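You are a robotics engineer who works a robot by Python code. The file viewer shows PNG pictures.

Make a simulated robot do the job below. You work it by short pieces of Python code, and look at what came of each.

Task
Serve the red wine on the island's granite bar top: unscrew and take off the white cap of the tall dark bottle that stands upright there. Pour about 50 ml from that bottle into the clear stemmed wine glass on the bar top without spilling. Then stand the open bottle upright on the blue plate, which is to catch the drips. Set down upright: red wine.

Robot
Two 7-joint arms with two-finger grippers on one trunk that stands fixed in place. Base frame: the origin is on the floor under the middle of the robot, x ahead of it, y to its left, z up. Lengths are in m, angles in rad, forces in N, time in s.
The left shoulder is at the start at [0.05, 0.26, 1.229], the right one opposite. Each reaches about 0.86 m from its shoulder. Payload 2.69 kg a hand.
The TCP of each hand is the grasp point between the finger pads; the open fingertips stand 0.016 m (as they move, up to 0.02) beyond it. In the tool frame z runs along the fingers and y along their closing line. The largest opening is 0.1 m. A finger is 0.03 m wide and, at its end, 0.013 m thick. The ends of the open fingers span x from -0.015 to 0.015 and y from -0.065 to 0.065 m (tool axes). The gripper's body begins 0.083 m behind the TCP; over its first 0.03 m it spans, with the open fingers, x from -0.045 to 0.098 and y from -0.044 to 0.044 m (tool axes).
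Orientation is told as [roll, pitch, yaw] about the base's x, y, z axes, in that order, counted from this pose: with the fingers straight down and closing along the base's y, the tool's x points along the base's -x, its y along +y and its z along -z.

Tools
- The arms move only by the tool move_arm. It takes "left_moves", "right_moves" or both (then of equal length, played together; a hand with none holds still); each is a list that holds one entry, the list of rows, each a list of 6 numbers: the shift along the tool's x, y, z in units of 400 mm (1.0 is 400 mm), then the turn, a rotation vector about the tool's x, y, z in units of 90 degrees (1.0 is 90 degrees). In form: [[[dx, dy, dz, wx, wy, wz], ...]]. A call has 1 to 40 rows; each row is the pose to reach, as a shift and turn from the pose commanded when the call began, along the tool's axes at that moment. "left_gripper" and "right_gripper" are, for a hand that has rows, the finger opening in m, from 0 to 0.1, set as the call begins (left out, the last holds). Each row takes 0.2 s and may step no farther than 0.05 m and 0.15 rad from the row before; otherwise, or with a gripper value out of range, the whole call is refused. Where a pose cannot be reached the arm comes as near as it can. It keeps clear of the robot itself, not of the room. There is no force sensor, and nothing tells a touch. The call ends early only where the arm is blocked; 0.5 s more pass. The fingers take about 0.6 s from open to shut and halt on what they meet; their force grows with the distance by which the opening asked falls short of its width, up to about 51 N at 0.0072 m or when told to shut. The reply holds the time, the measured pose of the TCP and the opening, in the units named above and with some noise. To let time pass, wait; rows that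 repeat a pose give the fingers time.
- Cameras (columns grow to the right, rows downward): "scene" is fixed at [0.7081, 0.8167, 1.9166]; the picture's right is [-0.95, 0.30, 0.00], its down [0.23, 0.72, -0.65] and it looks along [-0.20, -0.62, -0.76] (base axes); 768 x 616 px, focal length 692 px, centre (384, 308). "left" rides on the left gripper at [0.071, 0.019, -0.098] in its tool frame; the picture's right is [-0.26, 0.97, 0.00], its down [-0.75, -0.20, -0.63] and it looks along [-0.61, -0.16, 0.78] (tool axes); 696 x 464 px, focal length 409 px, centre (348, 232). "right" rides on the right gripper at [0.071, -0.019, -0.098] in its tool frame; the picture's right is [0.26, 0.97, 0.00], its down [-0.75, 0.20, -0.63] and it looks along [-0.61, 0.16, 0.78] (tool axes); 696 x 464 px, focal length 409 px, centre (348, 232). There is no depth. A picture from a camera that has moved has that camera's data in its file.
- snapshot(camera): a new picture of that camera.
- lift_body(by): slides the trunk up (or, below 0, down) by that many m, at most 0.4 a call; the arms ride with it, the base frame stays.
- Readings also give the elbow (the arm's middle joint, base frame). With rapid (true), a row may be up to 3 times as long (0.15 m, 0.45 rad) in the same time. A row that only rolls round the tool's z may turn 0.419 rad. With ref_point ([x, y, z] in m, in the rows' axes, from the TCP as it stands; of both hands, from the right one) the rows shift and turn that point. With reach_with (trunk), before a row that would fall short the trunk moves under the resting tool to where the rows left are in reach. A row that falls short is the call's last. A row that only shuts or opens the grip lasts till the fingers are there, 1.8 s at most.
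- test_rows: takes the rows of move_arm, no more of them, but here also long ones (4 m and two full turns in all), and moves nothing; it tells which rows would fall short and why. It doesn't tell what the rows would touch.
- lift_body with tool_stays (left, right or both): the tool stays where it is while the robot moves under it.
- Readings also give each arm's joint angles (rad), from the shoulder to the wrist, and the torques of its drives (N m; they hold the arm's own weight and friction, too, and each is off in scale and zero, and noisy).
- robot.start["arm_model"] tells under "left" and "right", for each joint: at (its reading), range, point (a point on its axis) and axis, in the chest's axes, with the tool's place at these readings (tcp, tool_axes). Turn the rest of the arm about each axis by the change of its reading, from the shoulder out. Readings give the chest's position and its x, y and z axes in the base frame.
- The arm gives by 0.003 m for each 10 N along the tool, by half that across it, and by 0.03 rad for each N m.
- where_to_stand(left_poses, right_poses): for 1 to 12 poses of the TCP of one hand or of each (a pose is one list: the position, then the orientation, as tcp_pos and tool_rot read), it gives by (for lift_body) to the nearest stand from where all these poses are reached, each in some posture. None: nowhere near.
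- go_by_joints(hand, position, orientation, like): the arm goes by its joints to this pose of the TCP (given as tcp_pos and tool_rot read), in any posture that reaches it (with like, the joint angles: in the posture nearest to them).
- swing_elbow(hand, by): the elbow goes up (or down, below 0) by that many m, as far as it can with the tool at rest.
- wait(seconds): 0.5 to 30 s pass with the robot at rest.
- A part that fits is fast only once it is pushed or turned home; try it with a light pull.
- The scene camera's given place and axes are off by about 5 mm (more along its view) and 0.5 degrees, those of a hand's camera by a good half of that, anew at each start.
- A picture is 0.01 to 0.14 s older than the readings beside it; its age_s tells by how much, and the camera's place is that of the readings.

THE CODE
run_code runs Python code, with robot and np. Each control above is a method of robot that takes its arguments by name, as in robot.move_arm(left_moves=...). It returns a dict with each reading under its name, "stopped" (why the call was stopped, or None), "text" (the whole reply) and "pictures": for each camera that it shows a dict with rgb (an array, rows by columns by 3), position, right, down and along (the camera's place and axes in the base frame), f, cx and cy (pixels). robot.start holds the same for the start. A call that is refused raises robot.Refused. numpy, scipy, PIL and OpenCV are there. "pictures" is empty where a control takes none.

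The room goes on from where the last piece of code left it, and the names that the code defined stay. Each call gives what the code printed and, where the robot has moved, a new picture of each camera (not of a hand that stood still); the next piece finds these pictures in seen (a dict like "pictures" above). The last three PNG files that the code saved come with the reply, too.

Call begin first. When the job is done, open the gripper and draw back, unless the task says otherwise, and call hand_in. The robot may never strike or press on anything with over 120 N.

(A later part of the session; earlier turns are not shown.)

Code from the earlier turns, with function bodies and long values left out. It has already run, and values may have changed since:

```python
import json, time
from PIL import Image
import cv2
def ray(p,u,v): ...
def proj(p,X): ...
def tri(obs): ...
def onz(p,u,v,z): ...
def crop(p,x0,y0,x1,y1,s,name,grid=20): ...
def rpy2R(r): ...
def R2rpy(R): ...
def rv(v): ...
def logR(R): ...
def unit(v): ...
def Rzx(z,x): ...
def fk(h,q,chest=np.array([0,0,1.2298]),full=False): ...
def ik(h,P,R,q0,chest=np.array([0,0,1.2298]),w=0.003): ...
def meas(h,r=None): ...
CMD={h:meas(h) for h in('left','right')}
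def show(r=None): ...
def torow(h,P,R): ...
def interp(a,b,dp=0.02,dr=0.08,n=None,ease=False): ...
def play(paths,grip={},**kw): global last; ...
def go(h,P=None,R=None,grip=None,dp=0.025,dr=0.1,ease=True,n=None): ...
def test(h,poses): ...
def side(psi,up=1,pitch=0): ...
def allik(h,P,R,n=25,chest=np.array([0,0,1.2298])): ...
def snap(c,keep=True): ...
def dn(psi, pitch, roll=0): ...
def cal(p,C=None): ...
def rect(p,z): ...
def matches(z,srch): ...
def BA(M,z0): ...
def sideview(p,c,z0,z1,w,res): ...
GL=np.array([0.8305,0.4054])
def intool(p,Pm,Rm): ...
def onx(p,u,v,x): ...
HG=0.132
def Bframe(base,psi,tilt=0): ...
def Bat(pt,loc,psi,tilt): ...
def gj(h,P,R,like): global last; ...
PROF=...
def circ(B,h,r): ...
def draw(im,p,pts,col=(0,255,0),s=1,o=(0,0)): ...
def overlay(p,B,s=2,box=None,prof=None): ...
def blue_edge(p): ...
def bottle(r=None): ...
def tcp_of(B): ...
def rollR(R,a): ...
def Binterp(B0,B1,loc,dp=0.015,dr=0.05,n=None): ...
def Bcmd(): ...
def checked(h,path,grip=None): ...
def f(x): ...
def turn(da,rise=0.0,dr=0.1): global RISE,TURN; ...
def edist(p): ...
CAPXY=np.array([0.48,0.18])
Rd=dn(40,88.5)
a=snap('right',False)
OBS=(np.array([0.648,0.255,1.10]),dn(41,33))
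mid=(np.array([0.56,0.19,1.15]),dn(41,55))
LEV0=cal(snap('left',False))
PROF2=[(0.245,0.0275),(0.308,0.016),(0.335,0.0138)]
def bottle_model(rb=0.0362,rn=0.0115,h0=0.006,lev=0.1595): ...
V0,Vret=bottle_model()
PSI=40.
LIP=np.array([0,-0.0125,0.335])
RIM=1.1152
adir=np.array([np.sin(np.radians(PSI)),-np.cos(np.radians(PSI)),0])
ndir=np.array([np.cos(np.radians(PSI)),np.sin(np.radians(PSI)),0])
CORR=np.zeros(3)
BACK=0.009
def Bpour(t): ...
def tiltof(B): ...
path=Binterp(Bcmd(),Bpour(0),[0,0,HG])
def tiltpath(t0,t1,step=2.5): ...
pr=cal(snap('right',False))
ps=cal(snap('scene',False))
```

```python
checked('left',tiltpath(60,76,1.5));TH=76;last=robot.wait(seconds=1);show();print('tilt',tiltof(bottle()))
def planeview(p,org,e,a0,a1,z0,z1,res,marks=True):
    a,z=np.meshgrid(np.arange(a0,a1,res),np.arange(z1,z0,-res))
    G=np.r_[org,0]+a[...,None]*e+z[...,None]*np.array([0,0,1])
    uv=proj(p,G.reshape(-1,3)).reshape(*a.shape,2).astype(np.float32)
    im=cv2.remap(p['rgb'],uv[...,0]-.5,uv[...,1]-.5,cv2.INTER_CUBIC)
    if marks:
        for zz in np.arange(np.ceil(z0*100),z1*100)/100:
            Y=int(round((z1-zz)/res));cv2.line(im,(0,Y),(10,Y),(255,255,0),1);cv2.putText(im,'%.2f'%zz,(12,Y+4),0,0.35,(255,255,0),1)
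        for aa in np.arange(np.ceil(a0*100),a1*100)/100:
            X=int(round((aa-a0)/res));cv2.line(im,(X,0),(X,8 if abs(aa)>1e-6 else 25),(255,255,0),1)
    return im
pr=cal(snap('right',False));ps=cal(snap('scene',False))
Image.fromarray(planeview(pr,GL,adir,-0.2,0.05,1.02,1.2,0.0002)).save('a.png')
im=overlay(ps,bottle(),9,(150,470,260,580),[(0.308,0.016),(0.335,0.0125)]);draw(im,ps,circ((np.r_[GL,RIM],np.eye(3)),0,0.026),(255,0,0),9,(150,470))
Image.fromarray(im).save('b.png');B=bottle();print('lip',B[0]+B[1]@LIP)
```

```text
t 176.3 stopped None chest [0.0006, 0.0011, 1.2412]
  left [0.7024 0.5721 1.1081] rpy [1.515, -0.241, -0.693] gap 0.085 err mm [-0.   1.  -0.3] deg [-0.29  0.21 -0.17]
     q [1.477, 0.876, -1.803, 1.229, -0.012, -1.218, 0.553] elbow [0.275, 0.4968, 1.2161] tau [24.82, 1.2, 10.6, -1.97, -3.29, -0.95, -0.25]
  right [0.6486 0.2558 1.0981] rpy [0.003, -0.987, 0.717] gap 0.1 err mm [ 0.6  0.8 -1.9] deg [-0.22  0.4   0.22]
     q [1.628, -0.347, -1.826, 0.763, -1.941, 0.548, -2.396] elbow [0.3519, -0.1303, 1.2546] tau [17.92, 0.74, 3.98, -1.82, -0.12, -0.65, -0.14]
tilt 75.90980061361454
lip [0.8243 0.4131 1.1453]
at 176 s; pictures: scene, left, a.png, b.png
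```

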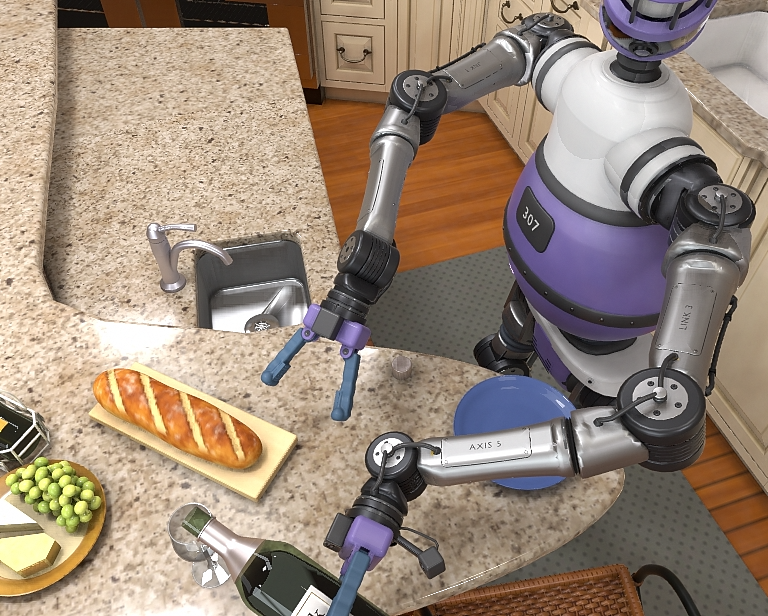

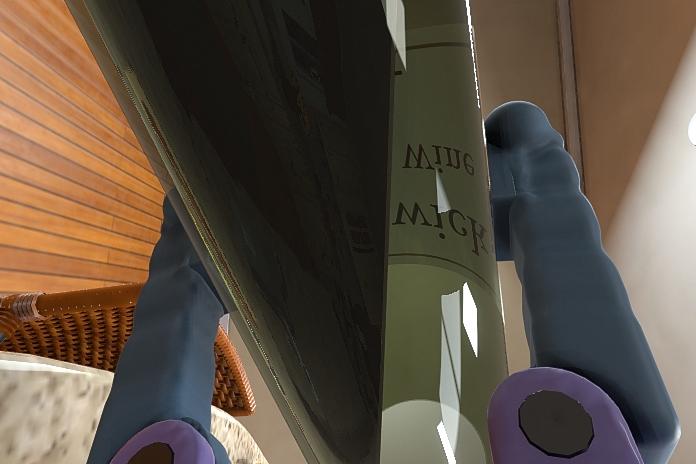

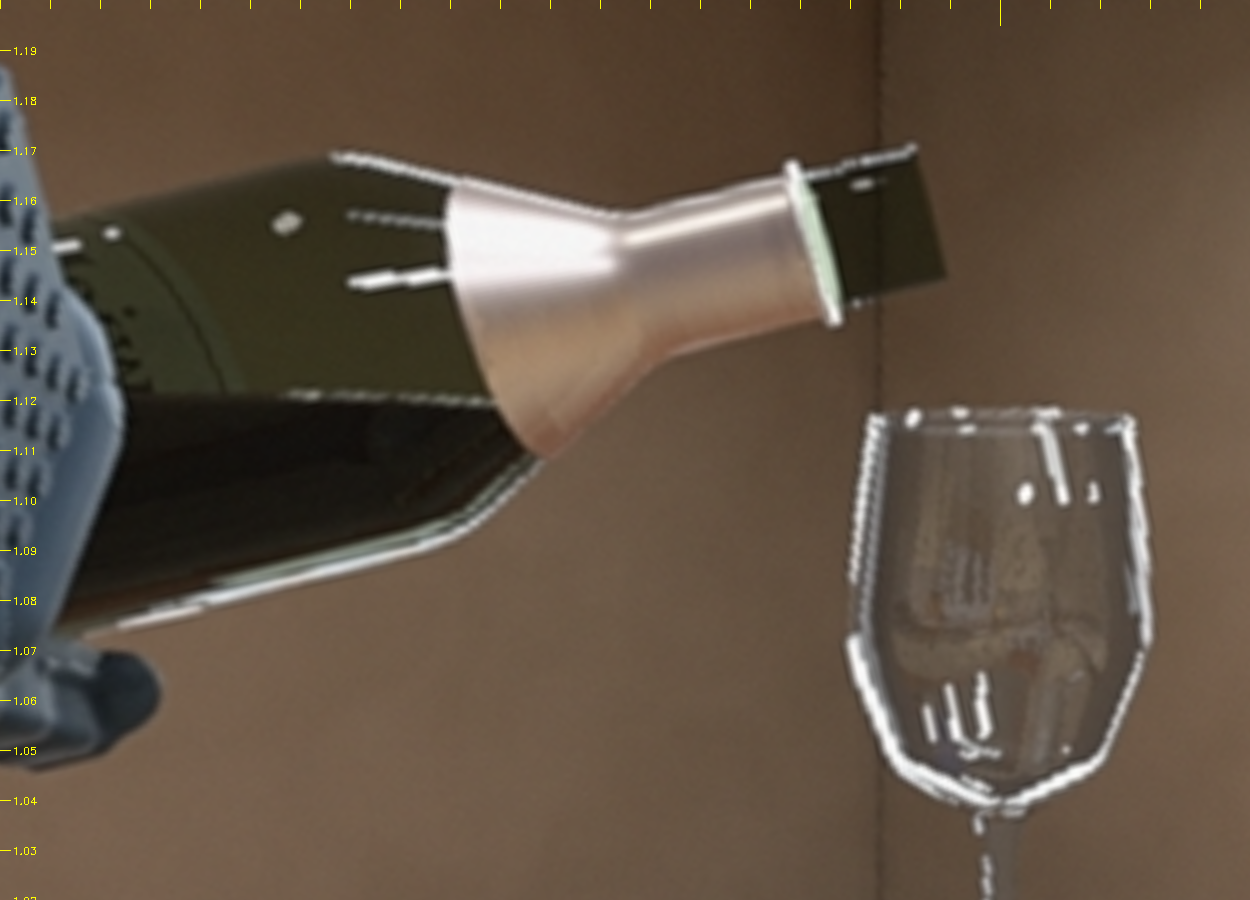

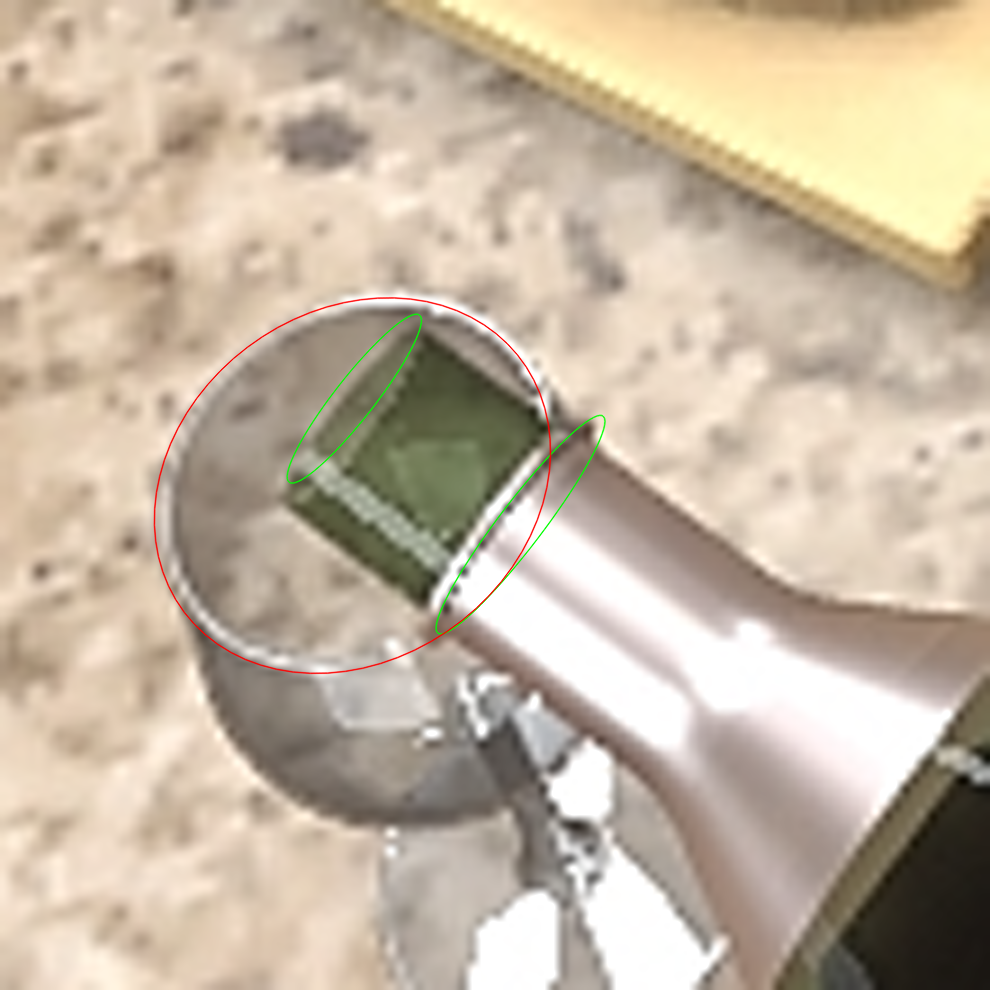

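```python
CORR=-0.002*ndir+0.002*adir
checked('left',tiltpath(76,81,0.8));TH=81;last=robot.wait(seconds=1);show();print('tilt',tiltof(bottle()))
pr=cal(snap('right',False));ps=cal(snap('scene',False));BASE=pr
Image.fromarray(planeview(pr,GL,adir,-0.2,0.05,1.02,1.2,0.0002)).save('a.png')
im=overlay(ps,bottle(),9,(150,470,260,580),[(0.308,0.016),(0.335,0.0125)]);draw(im,ps,circ((np.r_[GL,RIM],np.eye(3)),0,0.026),(255,0,0),9,(150,470))
Image.fromarray(im).save('b.png');B=bottle();print('lip',B[0]+B[1]@LIP)
def roi(p): return planeview(p,GL,adir,-0.021,0.021,1.042,1.112,0.001,False).astype(float)
b0=roi(BASE)
for i in range(3):
    t=time.time();p=cal(snap('right',False));d=cv2.blur(np.abs(roi(p)-b0).sum(2),(3,3));print(d.max(),d.mean(),time.time()-t)
```

```text
t 179.8 stopped None chest [0.0006, 0.0011, 1.2412]
  left [0.7018 0.5698 1.1092] rpy [1.536, -0.156, -0.698] gap 0.085 err mm [ 1.2 -0.4 -0.3] deg [-0.11 -0.01 -0.2 ]
     q [1.482, 0.874, -1.822, 1.23, -0.026, -1.232, 0.483] elbow [0.2747, 0.5015, 1.2157] tau [24.82, 1.41, 10.7, -2.14, -3.28, -1.01, -0.22]
  right [0.6486 0.2558 1.0981] rpy [0.003, -0.987, 0.717] gap 0.1 err mm [ 0.6  0.8 -1.9] deg [-0.22  0.4   0.22]
     q [1.628, -0.347, -1.826, 0.763, -1.941, 0.548, -2.396] elbow [0.3519, -0.1303, 1.2546] tau [17.93, 0.84, 3.93, -1.87, -0.13, -0.64, -0.15]
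tilt 80.91219812471965
lip [0.8251 0.4087 1.1287]
55.888888888888886 28.334786496758326 0.7309157848358154
87.77777777777777 45.144086742678276 0.6290833950042725
47.77777777777778 24.14401222147701 0.6556956768035889
at 180 s; pictures: scene, left, a.png, b.png
```

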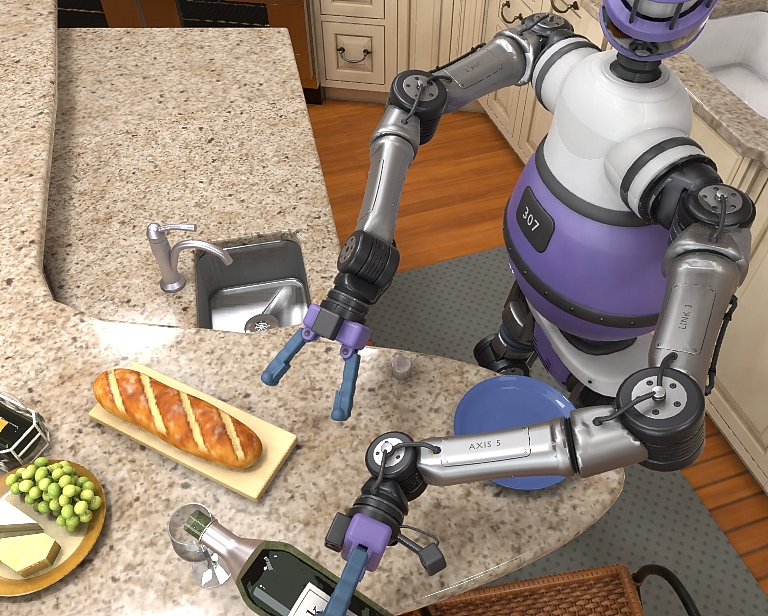

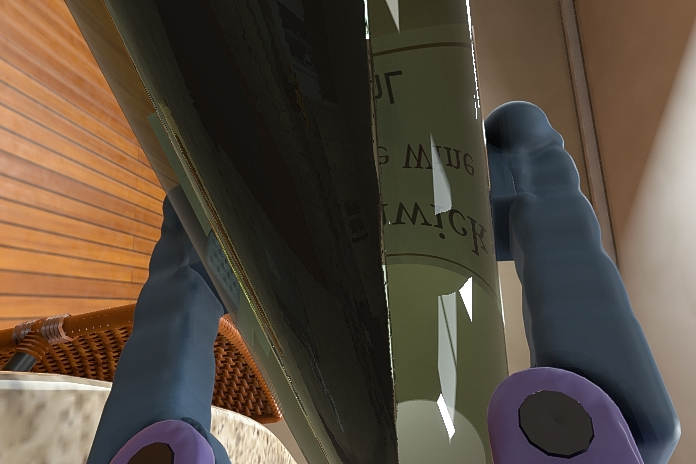

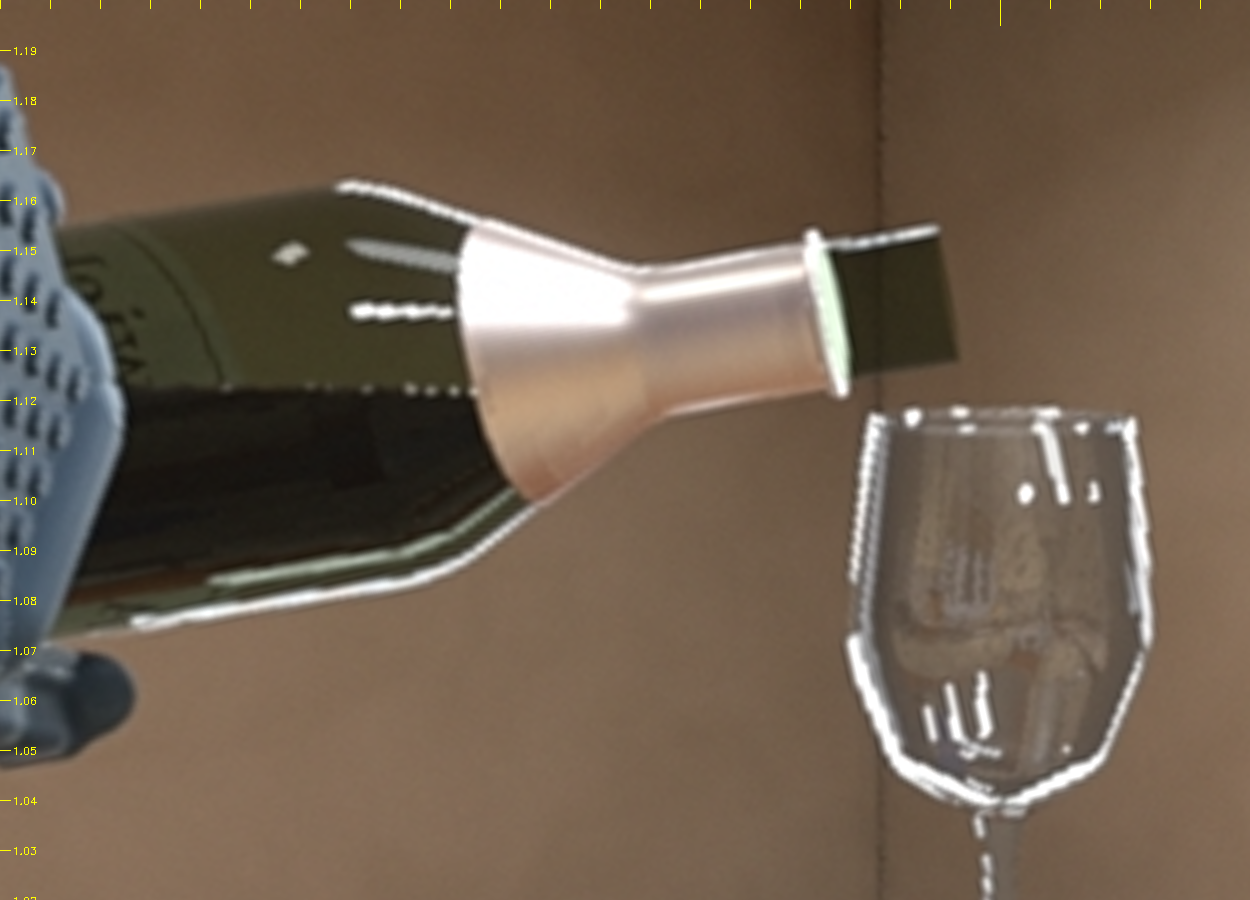

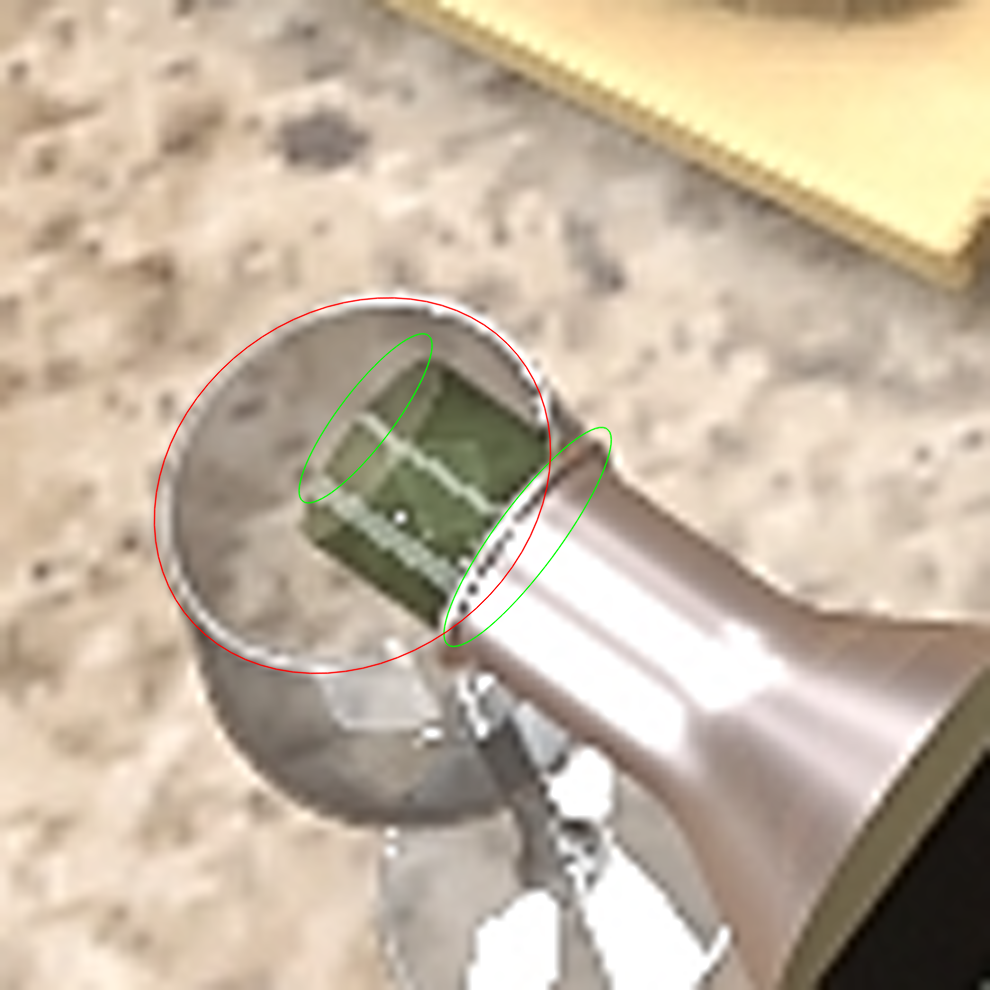

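```python
def roi(p):
    a=planeview(p,GL,adir,-0.021,0.021,1.042,1.112,0.001,False).astype(float)
    bg=planeview(p,GL,adir,0.035,0.06,1.04,1.11,0.001,False).reshape(-1,3).mean(0)
    return a/bg
b0=roi(BASE)
def change(p): return cv2.blur(np.abs(roi(p)-b0).mean(2),(3,3)).max()
print('noise',[round(change(cal(snap('right',False))),3) for i in range(2)])
REST=81.0
def pv(p,res=0.0003): return planeview(p,GL,adir,-0.045,0.04,1.03,1.16,res)
def peek(t):
    try:
        r1=play({'left':tiltpath(REST,t,1.0)});p=cal(snap('right',False))
    finally:
        r2=play({'left':tiltpath(t,REST,2.0)})
    q=cal(snap('right',False))
    print(t,'measured %.2f'%tiltof(bottle(r1)),'t',r1['t'],r2['t'],'change %.3f %.3f'%(change(p),change(q)))
    return p,q
ims=[]
for t in(82.4,82.8,83.2,83.6):
    p,q=peek(t);ims.append(np.vstack([pv(p),pv(q)]))
    if max(change(p),change(q))>0.25:break
Image.fromarray(np.hstack(ims)).save('a.png')
```

```text
noise [np.float64(0.111), np.float64(0.179)]
82.4 measured 82.54 t 180.9 182.5 change 0.313 0.214
at 183 s; pictures: scene, a.png
```

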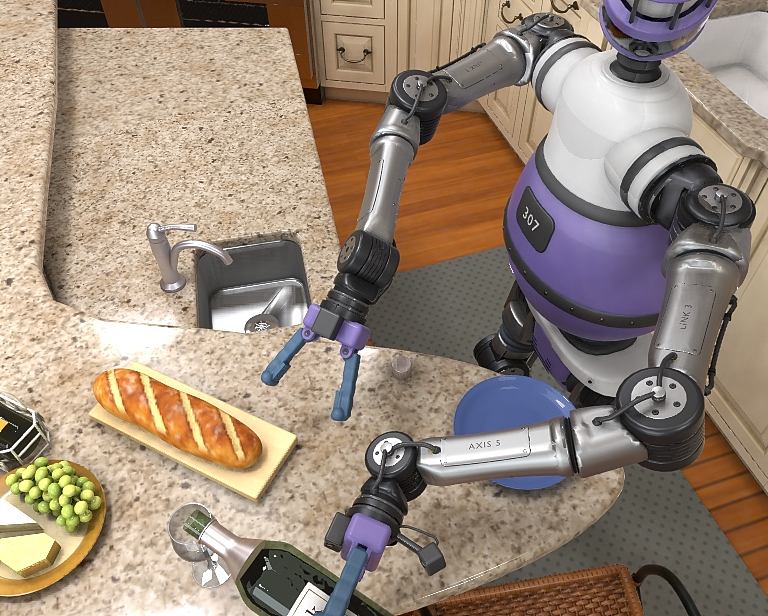

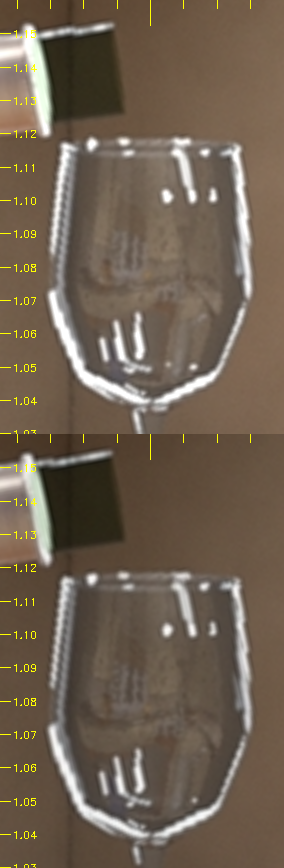

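```python
hl=cv2.dilate((b0[...,1]>1.5).astype(np.uint8),np.ones((5,5),np.uint8))>0
def change(p):
    d=cv2.blur(1-roi(p)[...,1]/b0[...,1],(3,3));d[hl]=0;return d.max()
print('noise',change(p),change(q))
ims=[]
for t in(82.8,83.2,83.6):
    p,q=peek(t);ims.append(np.vstack([pv(p),pv(q)]))
    if max(change(p),change(q))>0.16:break
Image.fromarray(np.hstack(ims)).save('a.png')
Image.fromarray(planeview(p,GL,adir,-0.2,0.05,1.02,1.2,0.0002)).save('b.png')
```

```text
noise 0.04171121587078643 0.03921092956321783
82.8 measured 82.74 t 183.9 185.0 change 0.039 0.145
83.2 measured 83.28 t 186.4 187.3 change 0.046 0.043
83.6 measured 83.61 t 188.9 189.8 change 0.044 0.048
at 190 s; pictures: scene, a.png, b.png
```

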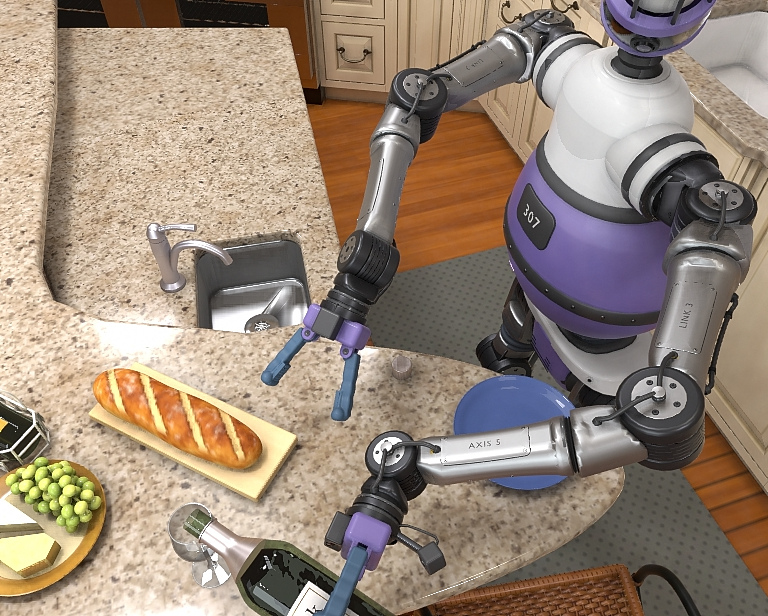

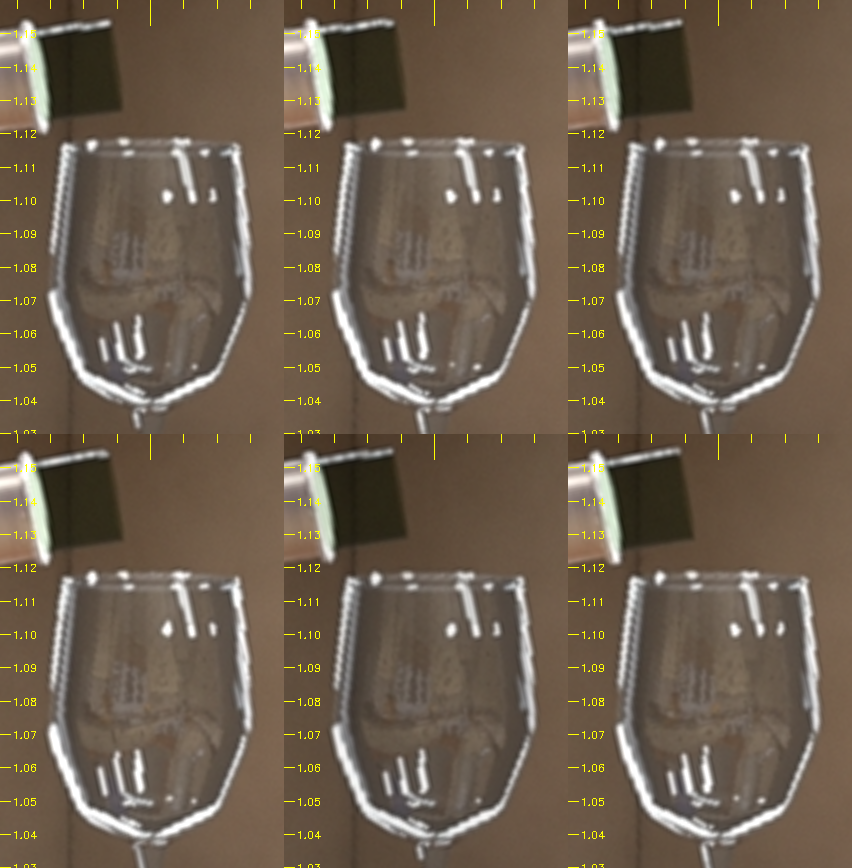

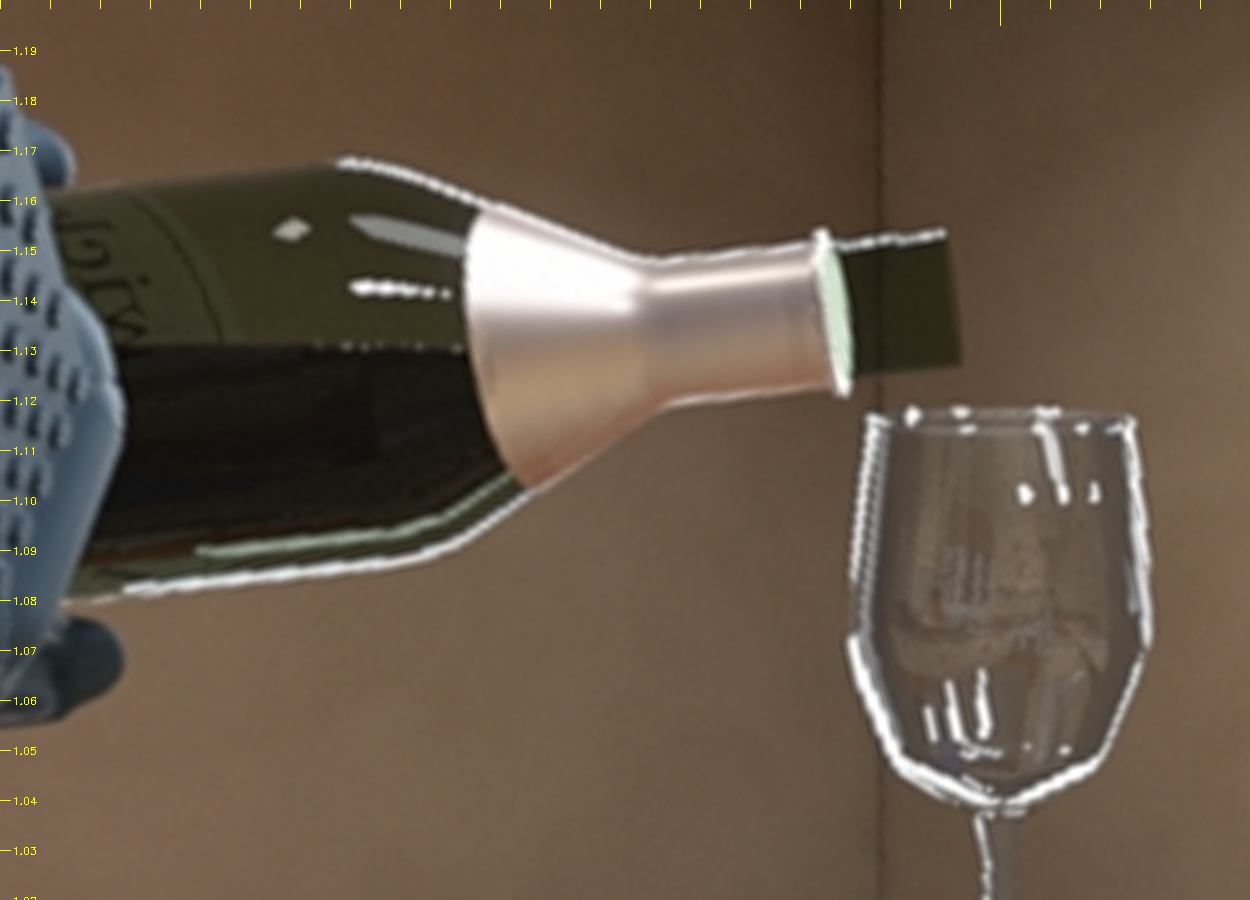

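```python
ims=[]
for t in(84.0,84.35,84.7):
    p,q=peek(t);ims.append(np.vstack([pv(p),pv(q)]))
    if max(change(p),change(q))>0.2:break
Image.fromarray(np.hstack(ims)).save('a.png')
Image.fromarray(planeview(p,GL,adir,-0.2,0.05,1.02,1.2,0.0002)).save('b.png');show()
```

```text
84.0 measured 83.99 t 192.7 193.8 change 0.042 0.027
84.35 measured 84.30 t 195.7 196.9 change 0.044 0.046
84.7 measured 84.51 t 198.8 200.0 change 0.039 0.045
t 200.0 stopped None chest [0.0007, 0.0006, 1.2543]
  left [0.7004 0.5709 1.1099] rpy [1.532, -0.153, -0.699] gap 0.085 err mm [-0.2  0.7  0.4] deg [-0.17  0.27 -0.29]
     q [1.426, 0.871, -1.759, 1.218, -0.061, -1.227, 0.476] elbow [0.2772, 0.4995, 1.2143] tau [24.52, 2.59, 10.77, -1.3, -3.31, -0.98, -0.23]
  right [0.6487 0.2556 1.0981] rpy [0.003, -0.987, 0.717] gap 0.1 err mm [ 0.7  0.6 -1.9] deg [-0.22  0.4   0.22]
     q [1.609, -0.351, -1.84, 0.756, -1.96, 0.532, -2.382] elbow [0.3521, -0.1287, 1.2592] tau [17.93, 0.56, 4.14, -1.97, -0.11, -0.63, -0.15]
at 200 s; pictures: scene, a.png, b.png
```

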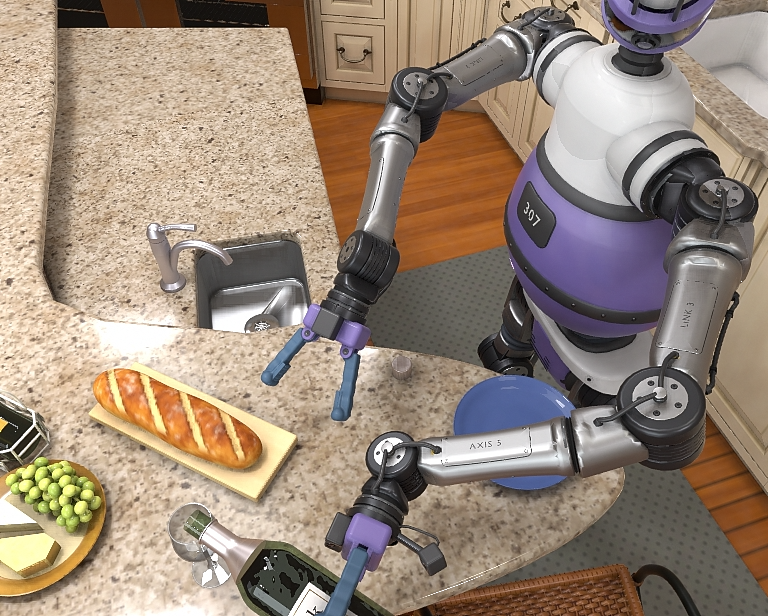

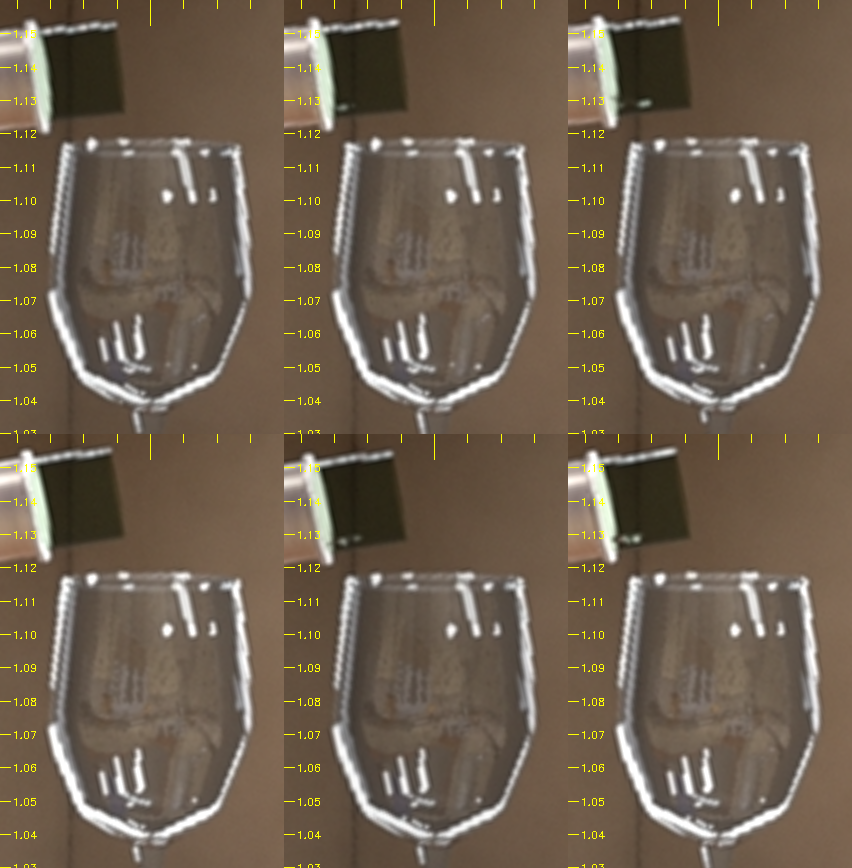

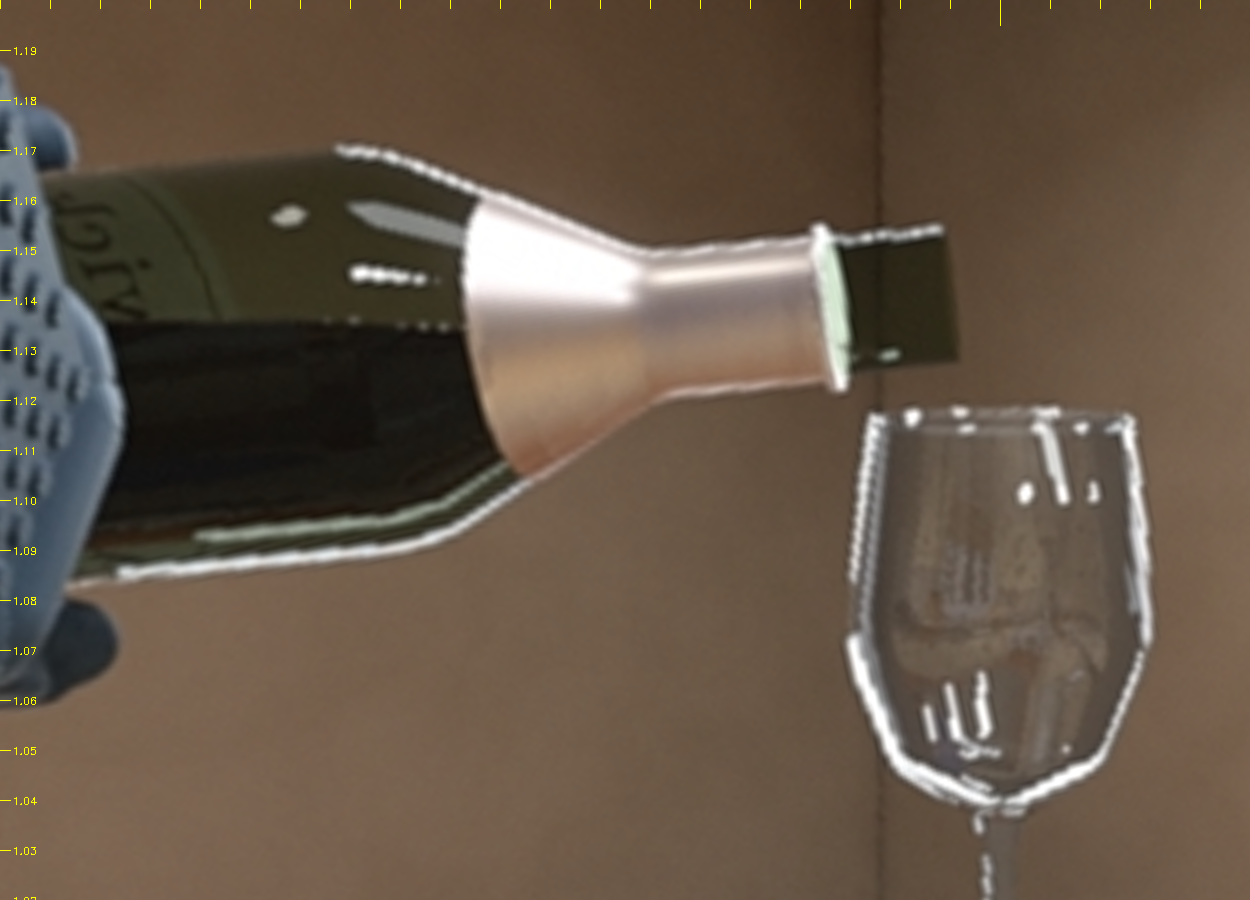

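```python
BACK=0.0005
play({'left':interp(CMD['left'],tcp_of(Bpour(REST)),0.002,0.02,ease=True)})
def hold_until(sched,stop,extra=0):
    fr=[];t=REST
    try:
        for tt in sched:
            r=play({'left':tiltpath(t,tt,1.0) if abs(tt-t)>0.6 else [tcp_of(Bpour(tt))]});t=tt
            p=cal(snap('right',False));p['t']=r['t'];p['th']=tt;p['thm']=tiltof(bottle(r));fr.append(p)
            if stop(p): break
    finally:
        r2=play({'left':tiltpath(t,REST,2.0)})
    print('back at',r2['t']);return fr
fr=hold_until([84.7]*4+[85.0]*4+[85.3]*4,lambda p:change(p)>0.2)
for p in fr: print(p['t'],p['th'],'%.2f'%p['thm'],'%.3f'%change(p))
last=robot.wait(seconds=1.5);q=cal(snap('right',False))
Image.fromarray(np.hstack([pv(p) for p in fr[-4:]+[q]])).save('a.png')
Image.fromarray(planeview(fr[-1],GL,adir,-0.2,0.05,1.02,1.2,0.0002)).save('b.png')
```

```text
back at 212.1
205.2 84.7 84.94 0.061
205.7 84.7 84.94 0.066
206.4 84.7 84.92 0.107
207.0 84.7 84.92 0.052
208.2 85.0 84.92 0.113
208.7 85.0 84.92 0.116
209.3 85.0 84.94 0.119
209.9 85.0 84.92 0.086
210.7 85.3 85.13 0.256
at 214 s; pictures: scene, left, a.png, b.png
```

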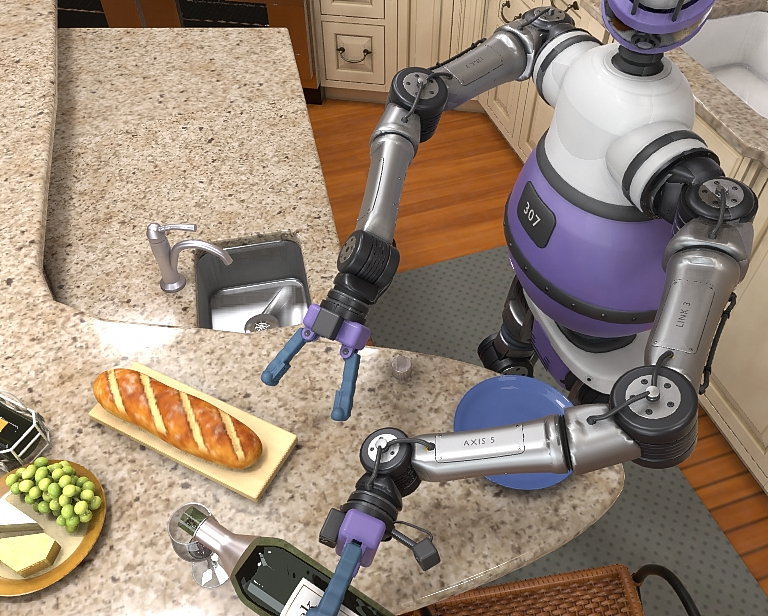

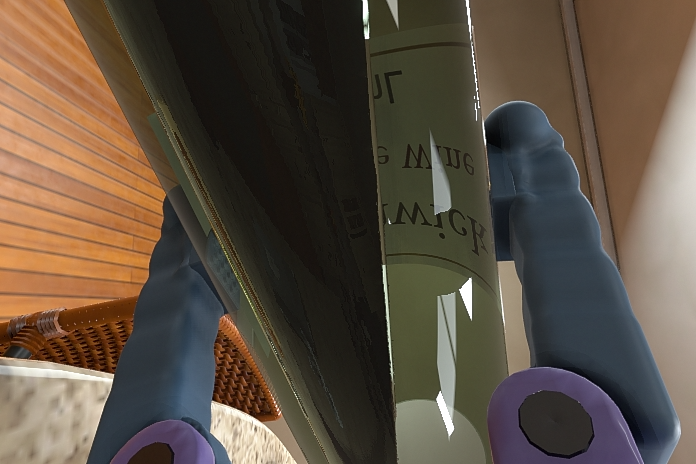

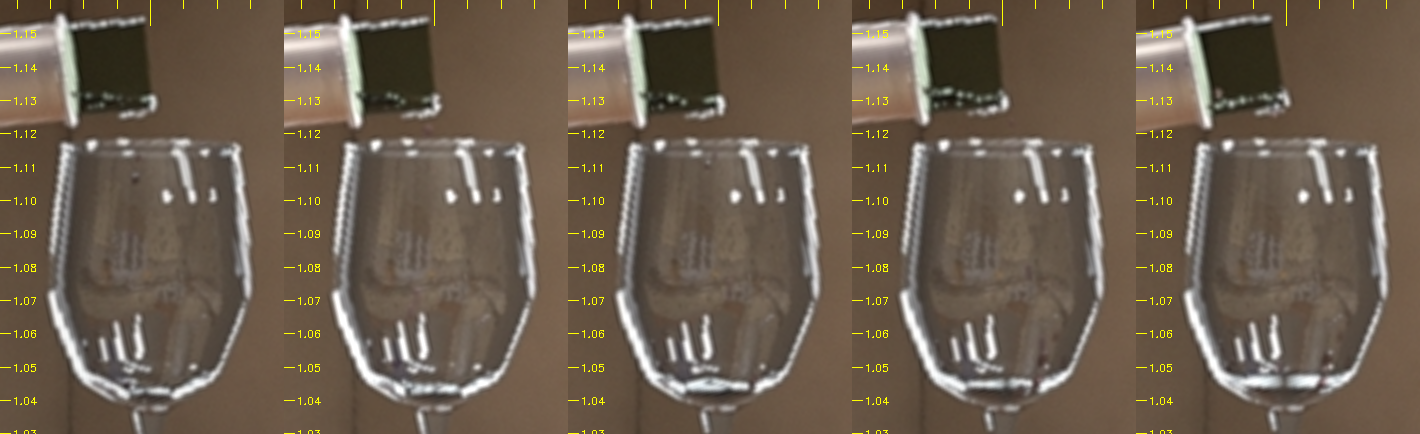

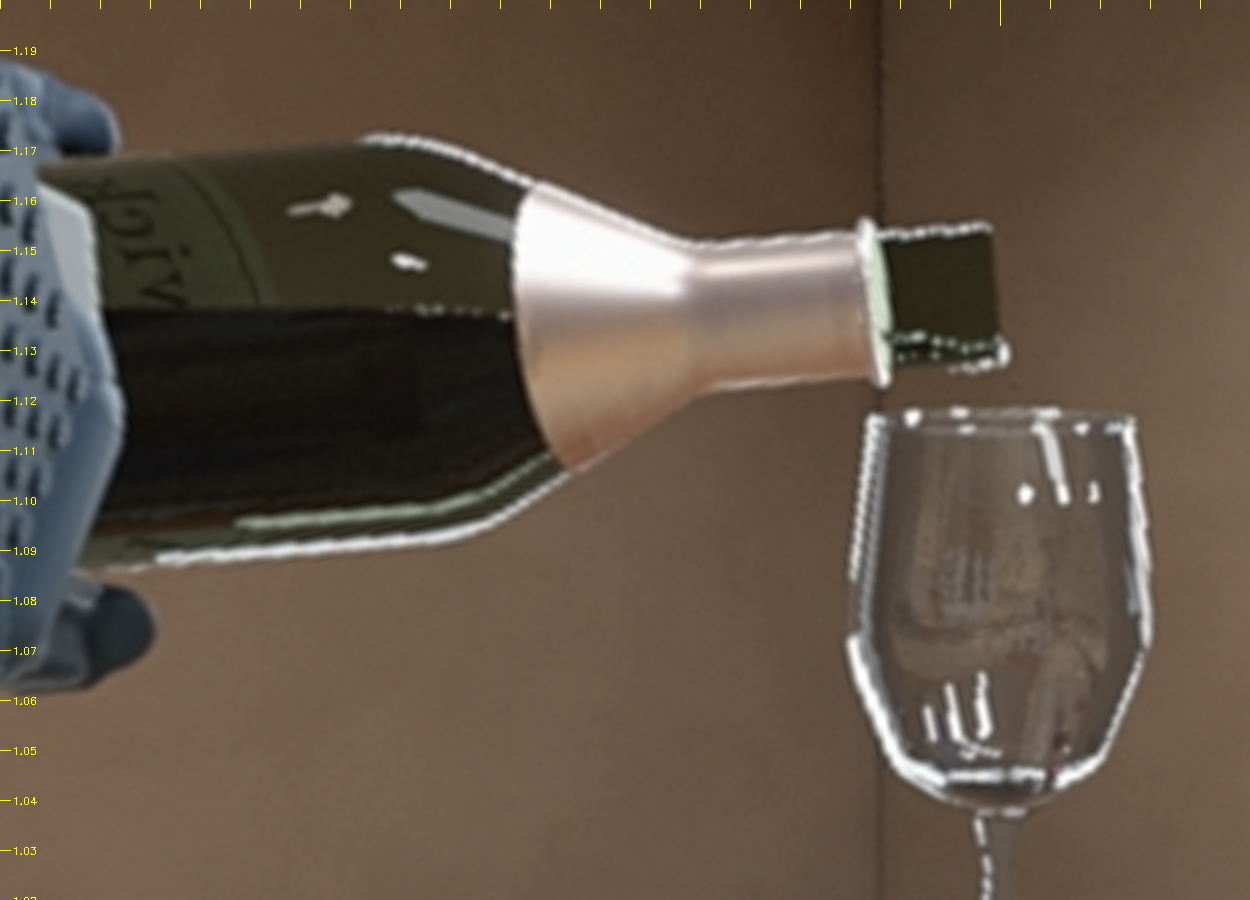

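```python
BACK=-0.0025
play({'left':interp(CMD['left'],tcp_of(Bpour(REST)),0.002,0.02,ease=True)})
fr=hold_until([86.2]*3,lambda p:False)
for p in fr: print(p['t'],p['th'],'%.2f'%p['thm'])
q0=cal(snap('right',False));last=robot.wait(seconds=2);q=cal(snap('right',False));ps=cal(snap('scene',False))
Image.fromarray(np.hstack([pv(p,0.00025) for p in fr+[q0,q]])).save('a.png')
crop(ps,140,470,280,610,6,'b.png',0)
```

```text
back at 219.8
217.1 86.2 86.16
217.7 86.2 86.16
218.3 86.2 86.27
at 222 s; pictures: scene, a.png, b.png
```

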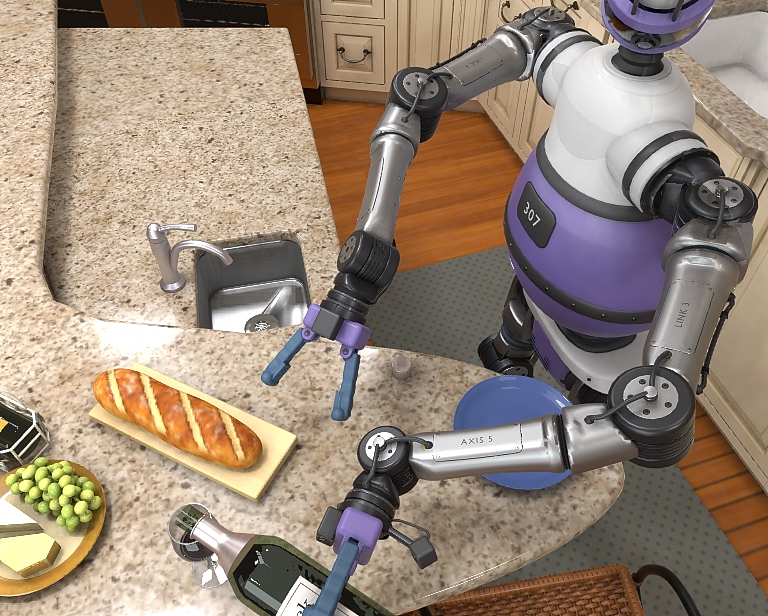

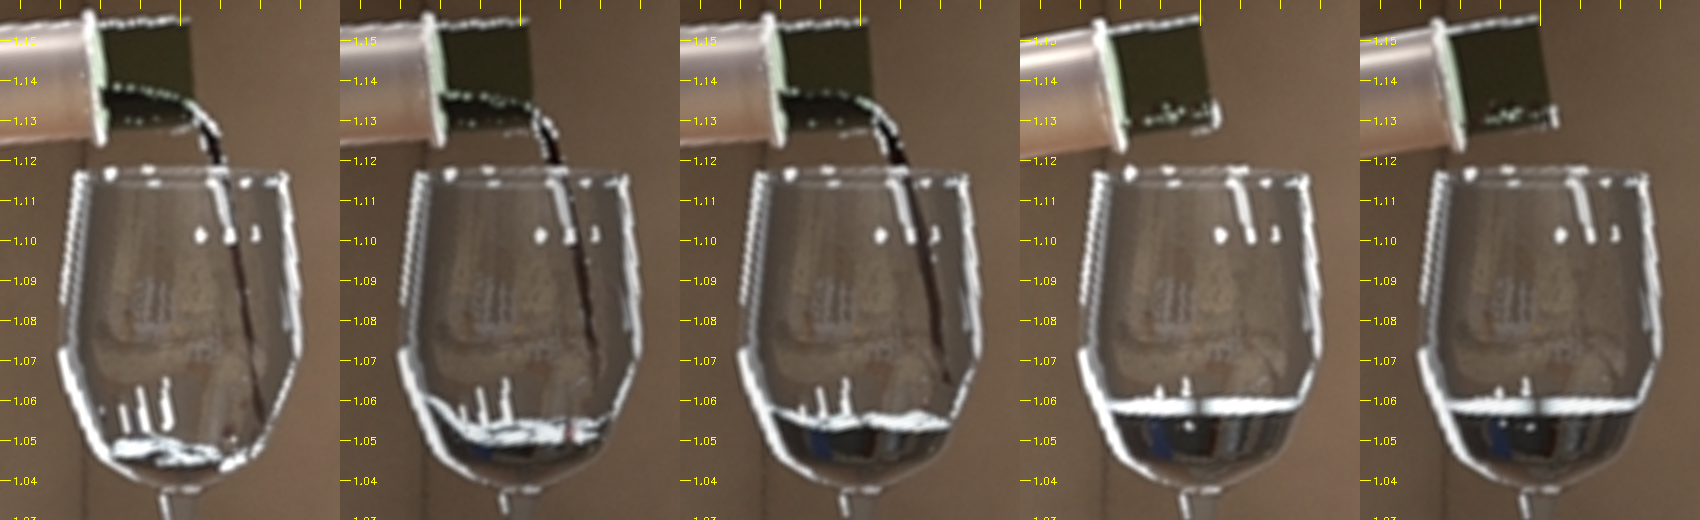

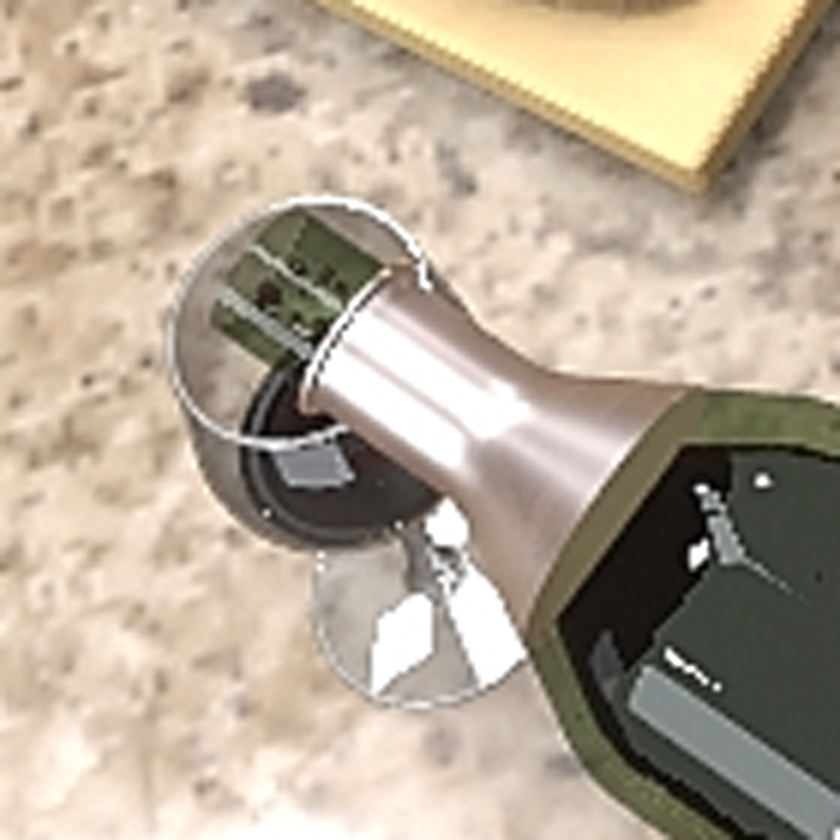

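```python
INNER=np.array([[1.040,0.003],[1.0478,0.019],[1.071,0.0285],[1.115,0.0245]])
def vol(z):
    zs=np.arange(INNER[0,0],z,0.00005);return np.sum(np.pi*np.interp(zs,*INNER.T)**2)*0.00005*1e6
print({z:round(vol(z),1) for z in(1.059,1.065,1.068,1.071,1.073,1.075)})
fr=hold_until([86.45,86.45,86.55,86.55],lambda p:False)
for p in fr: print(p['t'],p['th'],'%.2f'%p['thm'])
last=robot.wait(seconds=2.5);q=cal(snap('right',False));ps=cal(snap('scene',False))
Image.fromarray(np.hstack([pv(p,0.00025) for p in fr+[q]])).save('a.png')
Image.fromarray(sideview(q,GL,1.03,1.12,0.04,0.0001)).save('b.png')
```

```text
{1.059: np.float64(19.5), 1.065: np.float64(31.1), 1.068: np.float64(37.9), 1.071: np.float64(45.1), 1.073: np.float64(50.2), 1.075: np.float64(55.2)}
back at 227.9
224.1 86.45 86.50
224.7 86.45 86.28
225.4 86.55 86.44
226.0 86.55 86.33
at 230 s; pictures: scene, a.png, b.png
```

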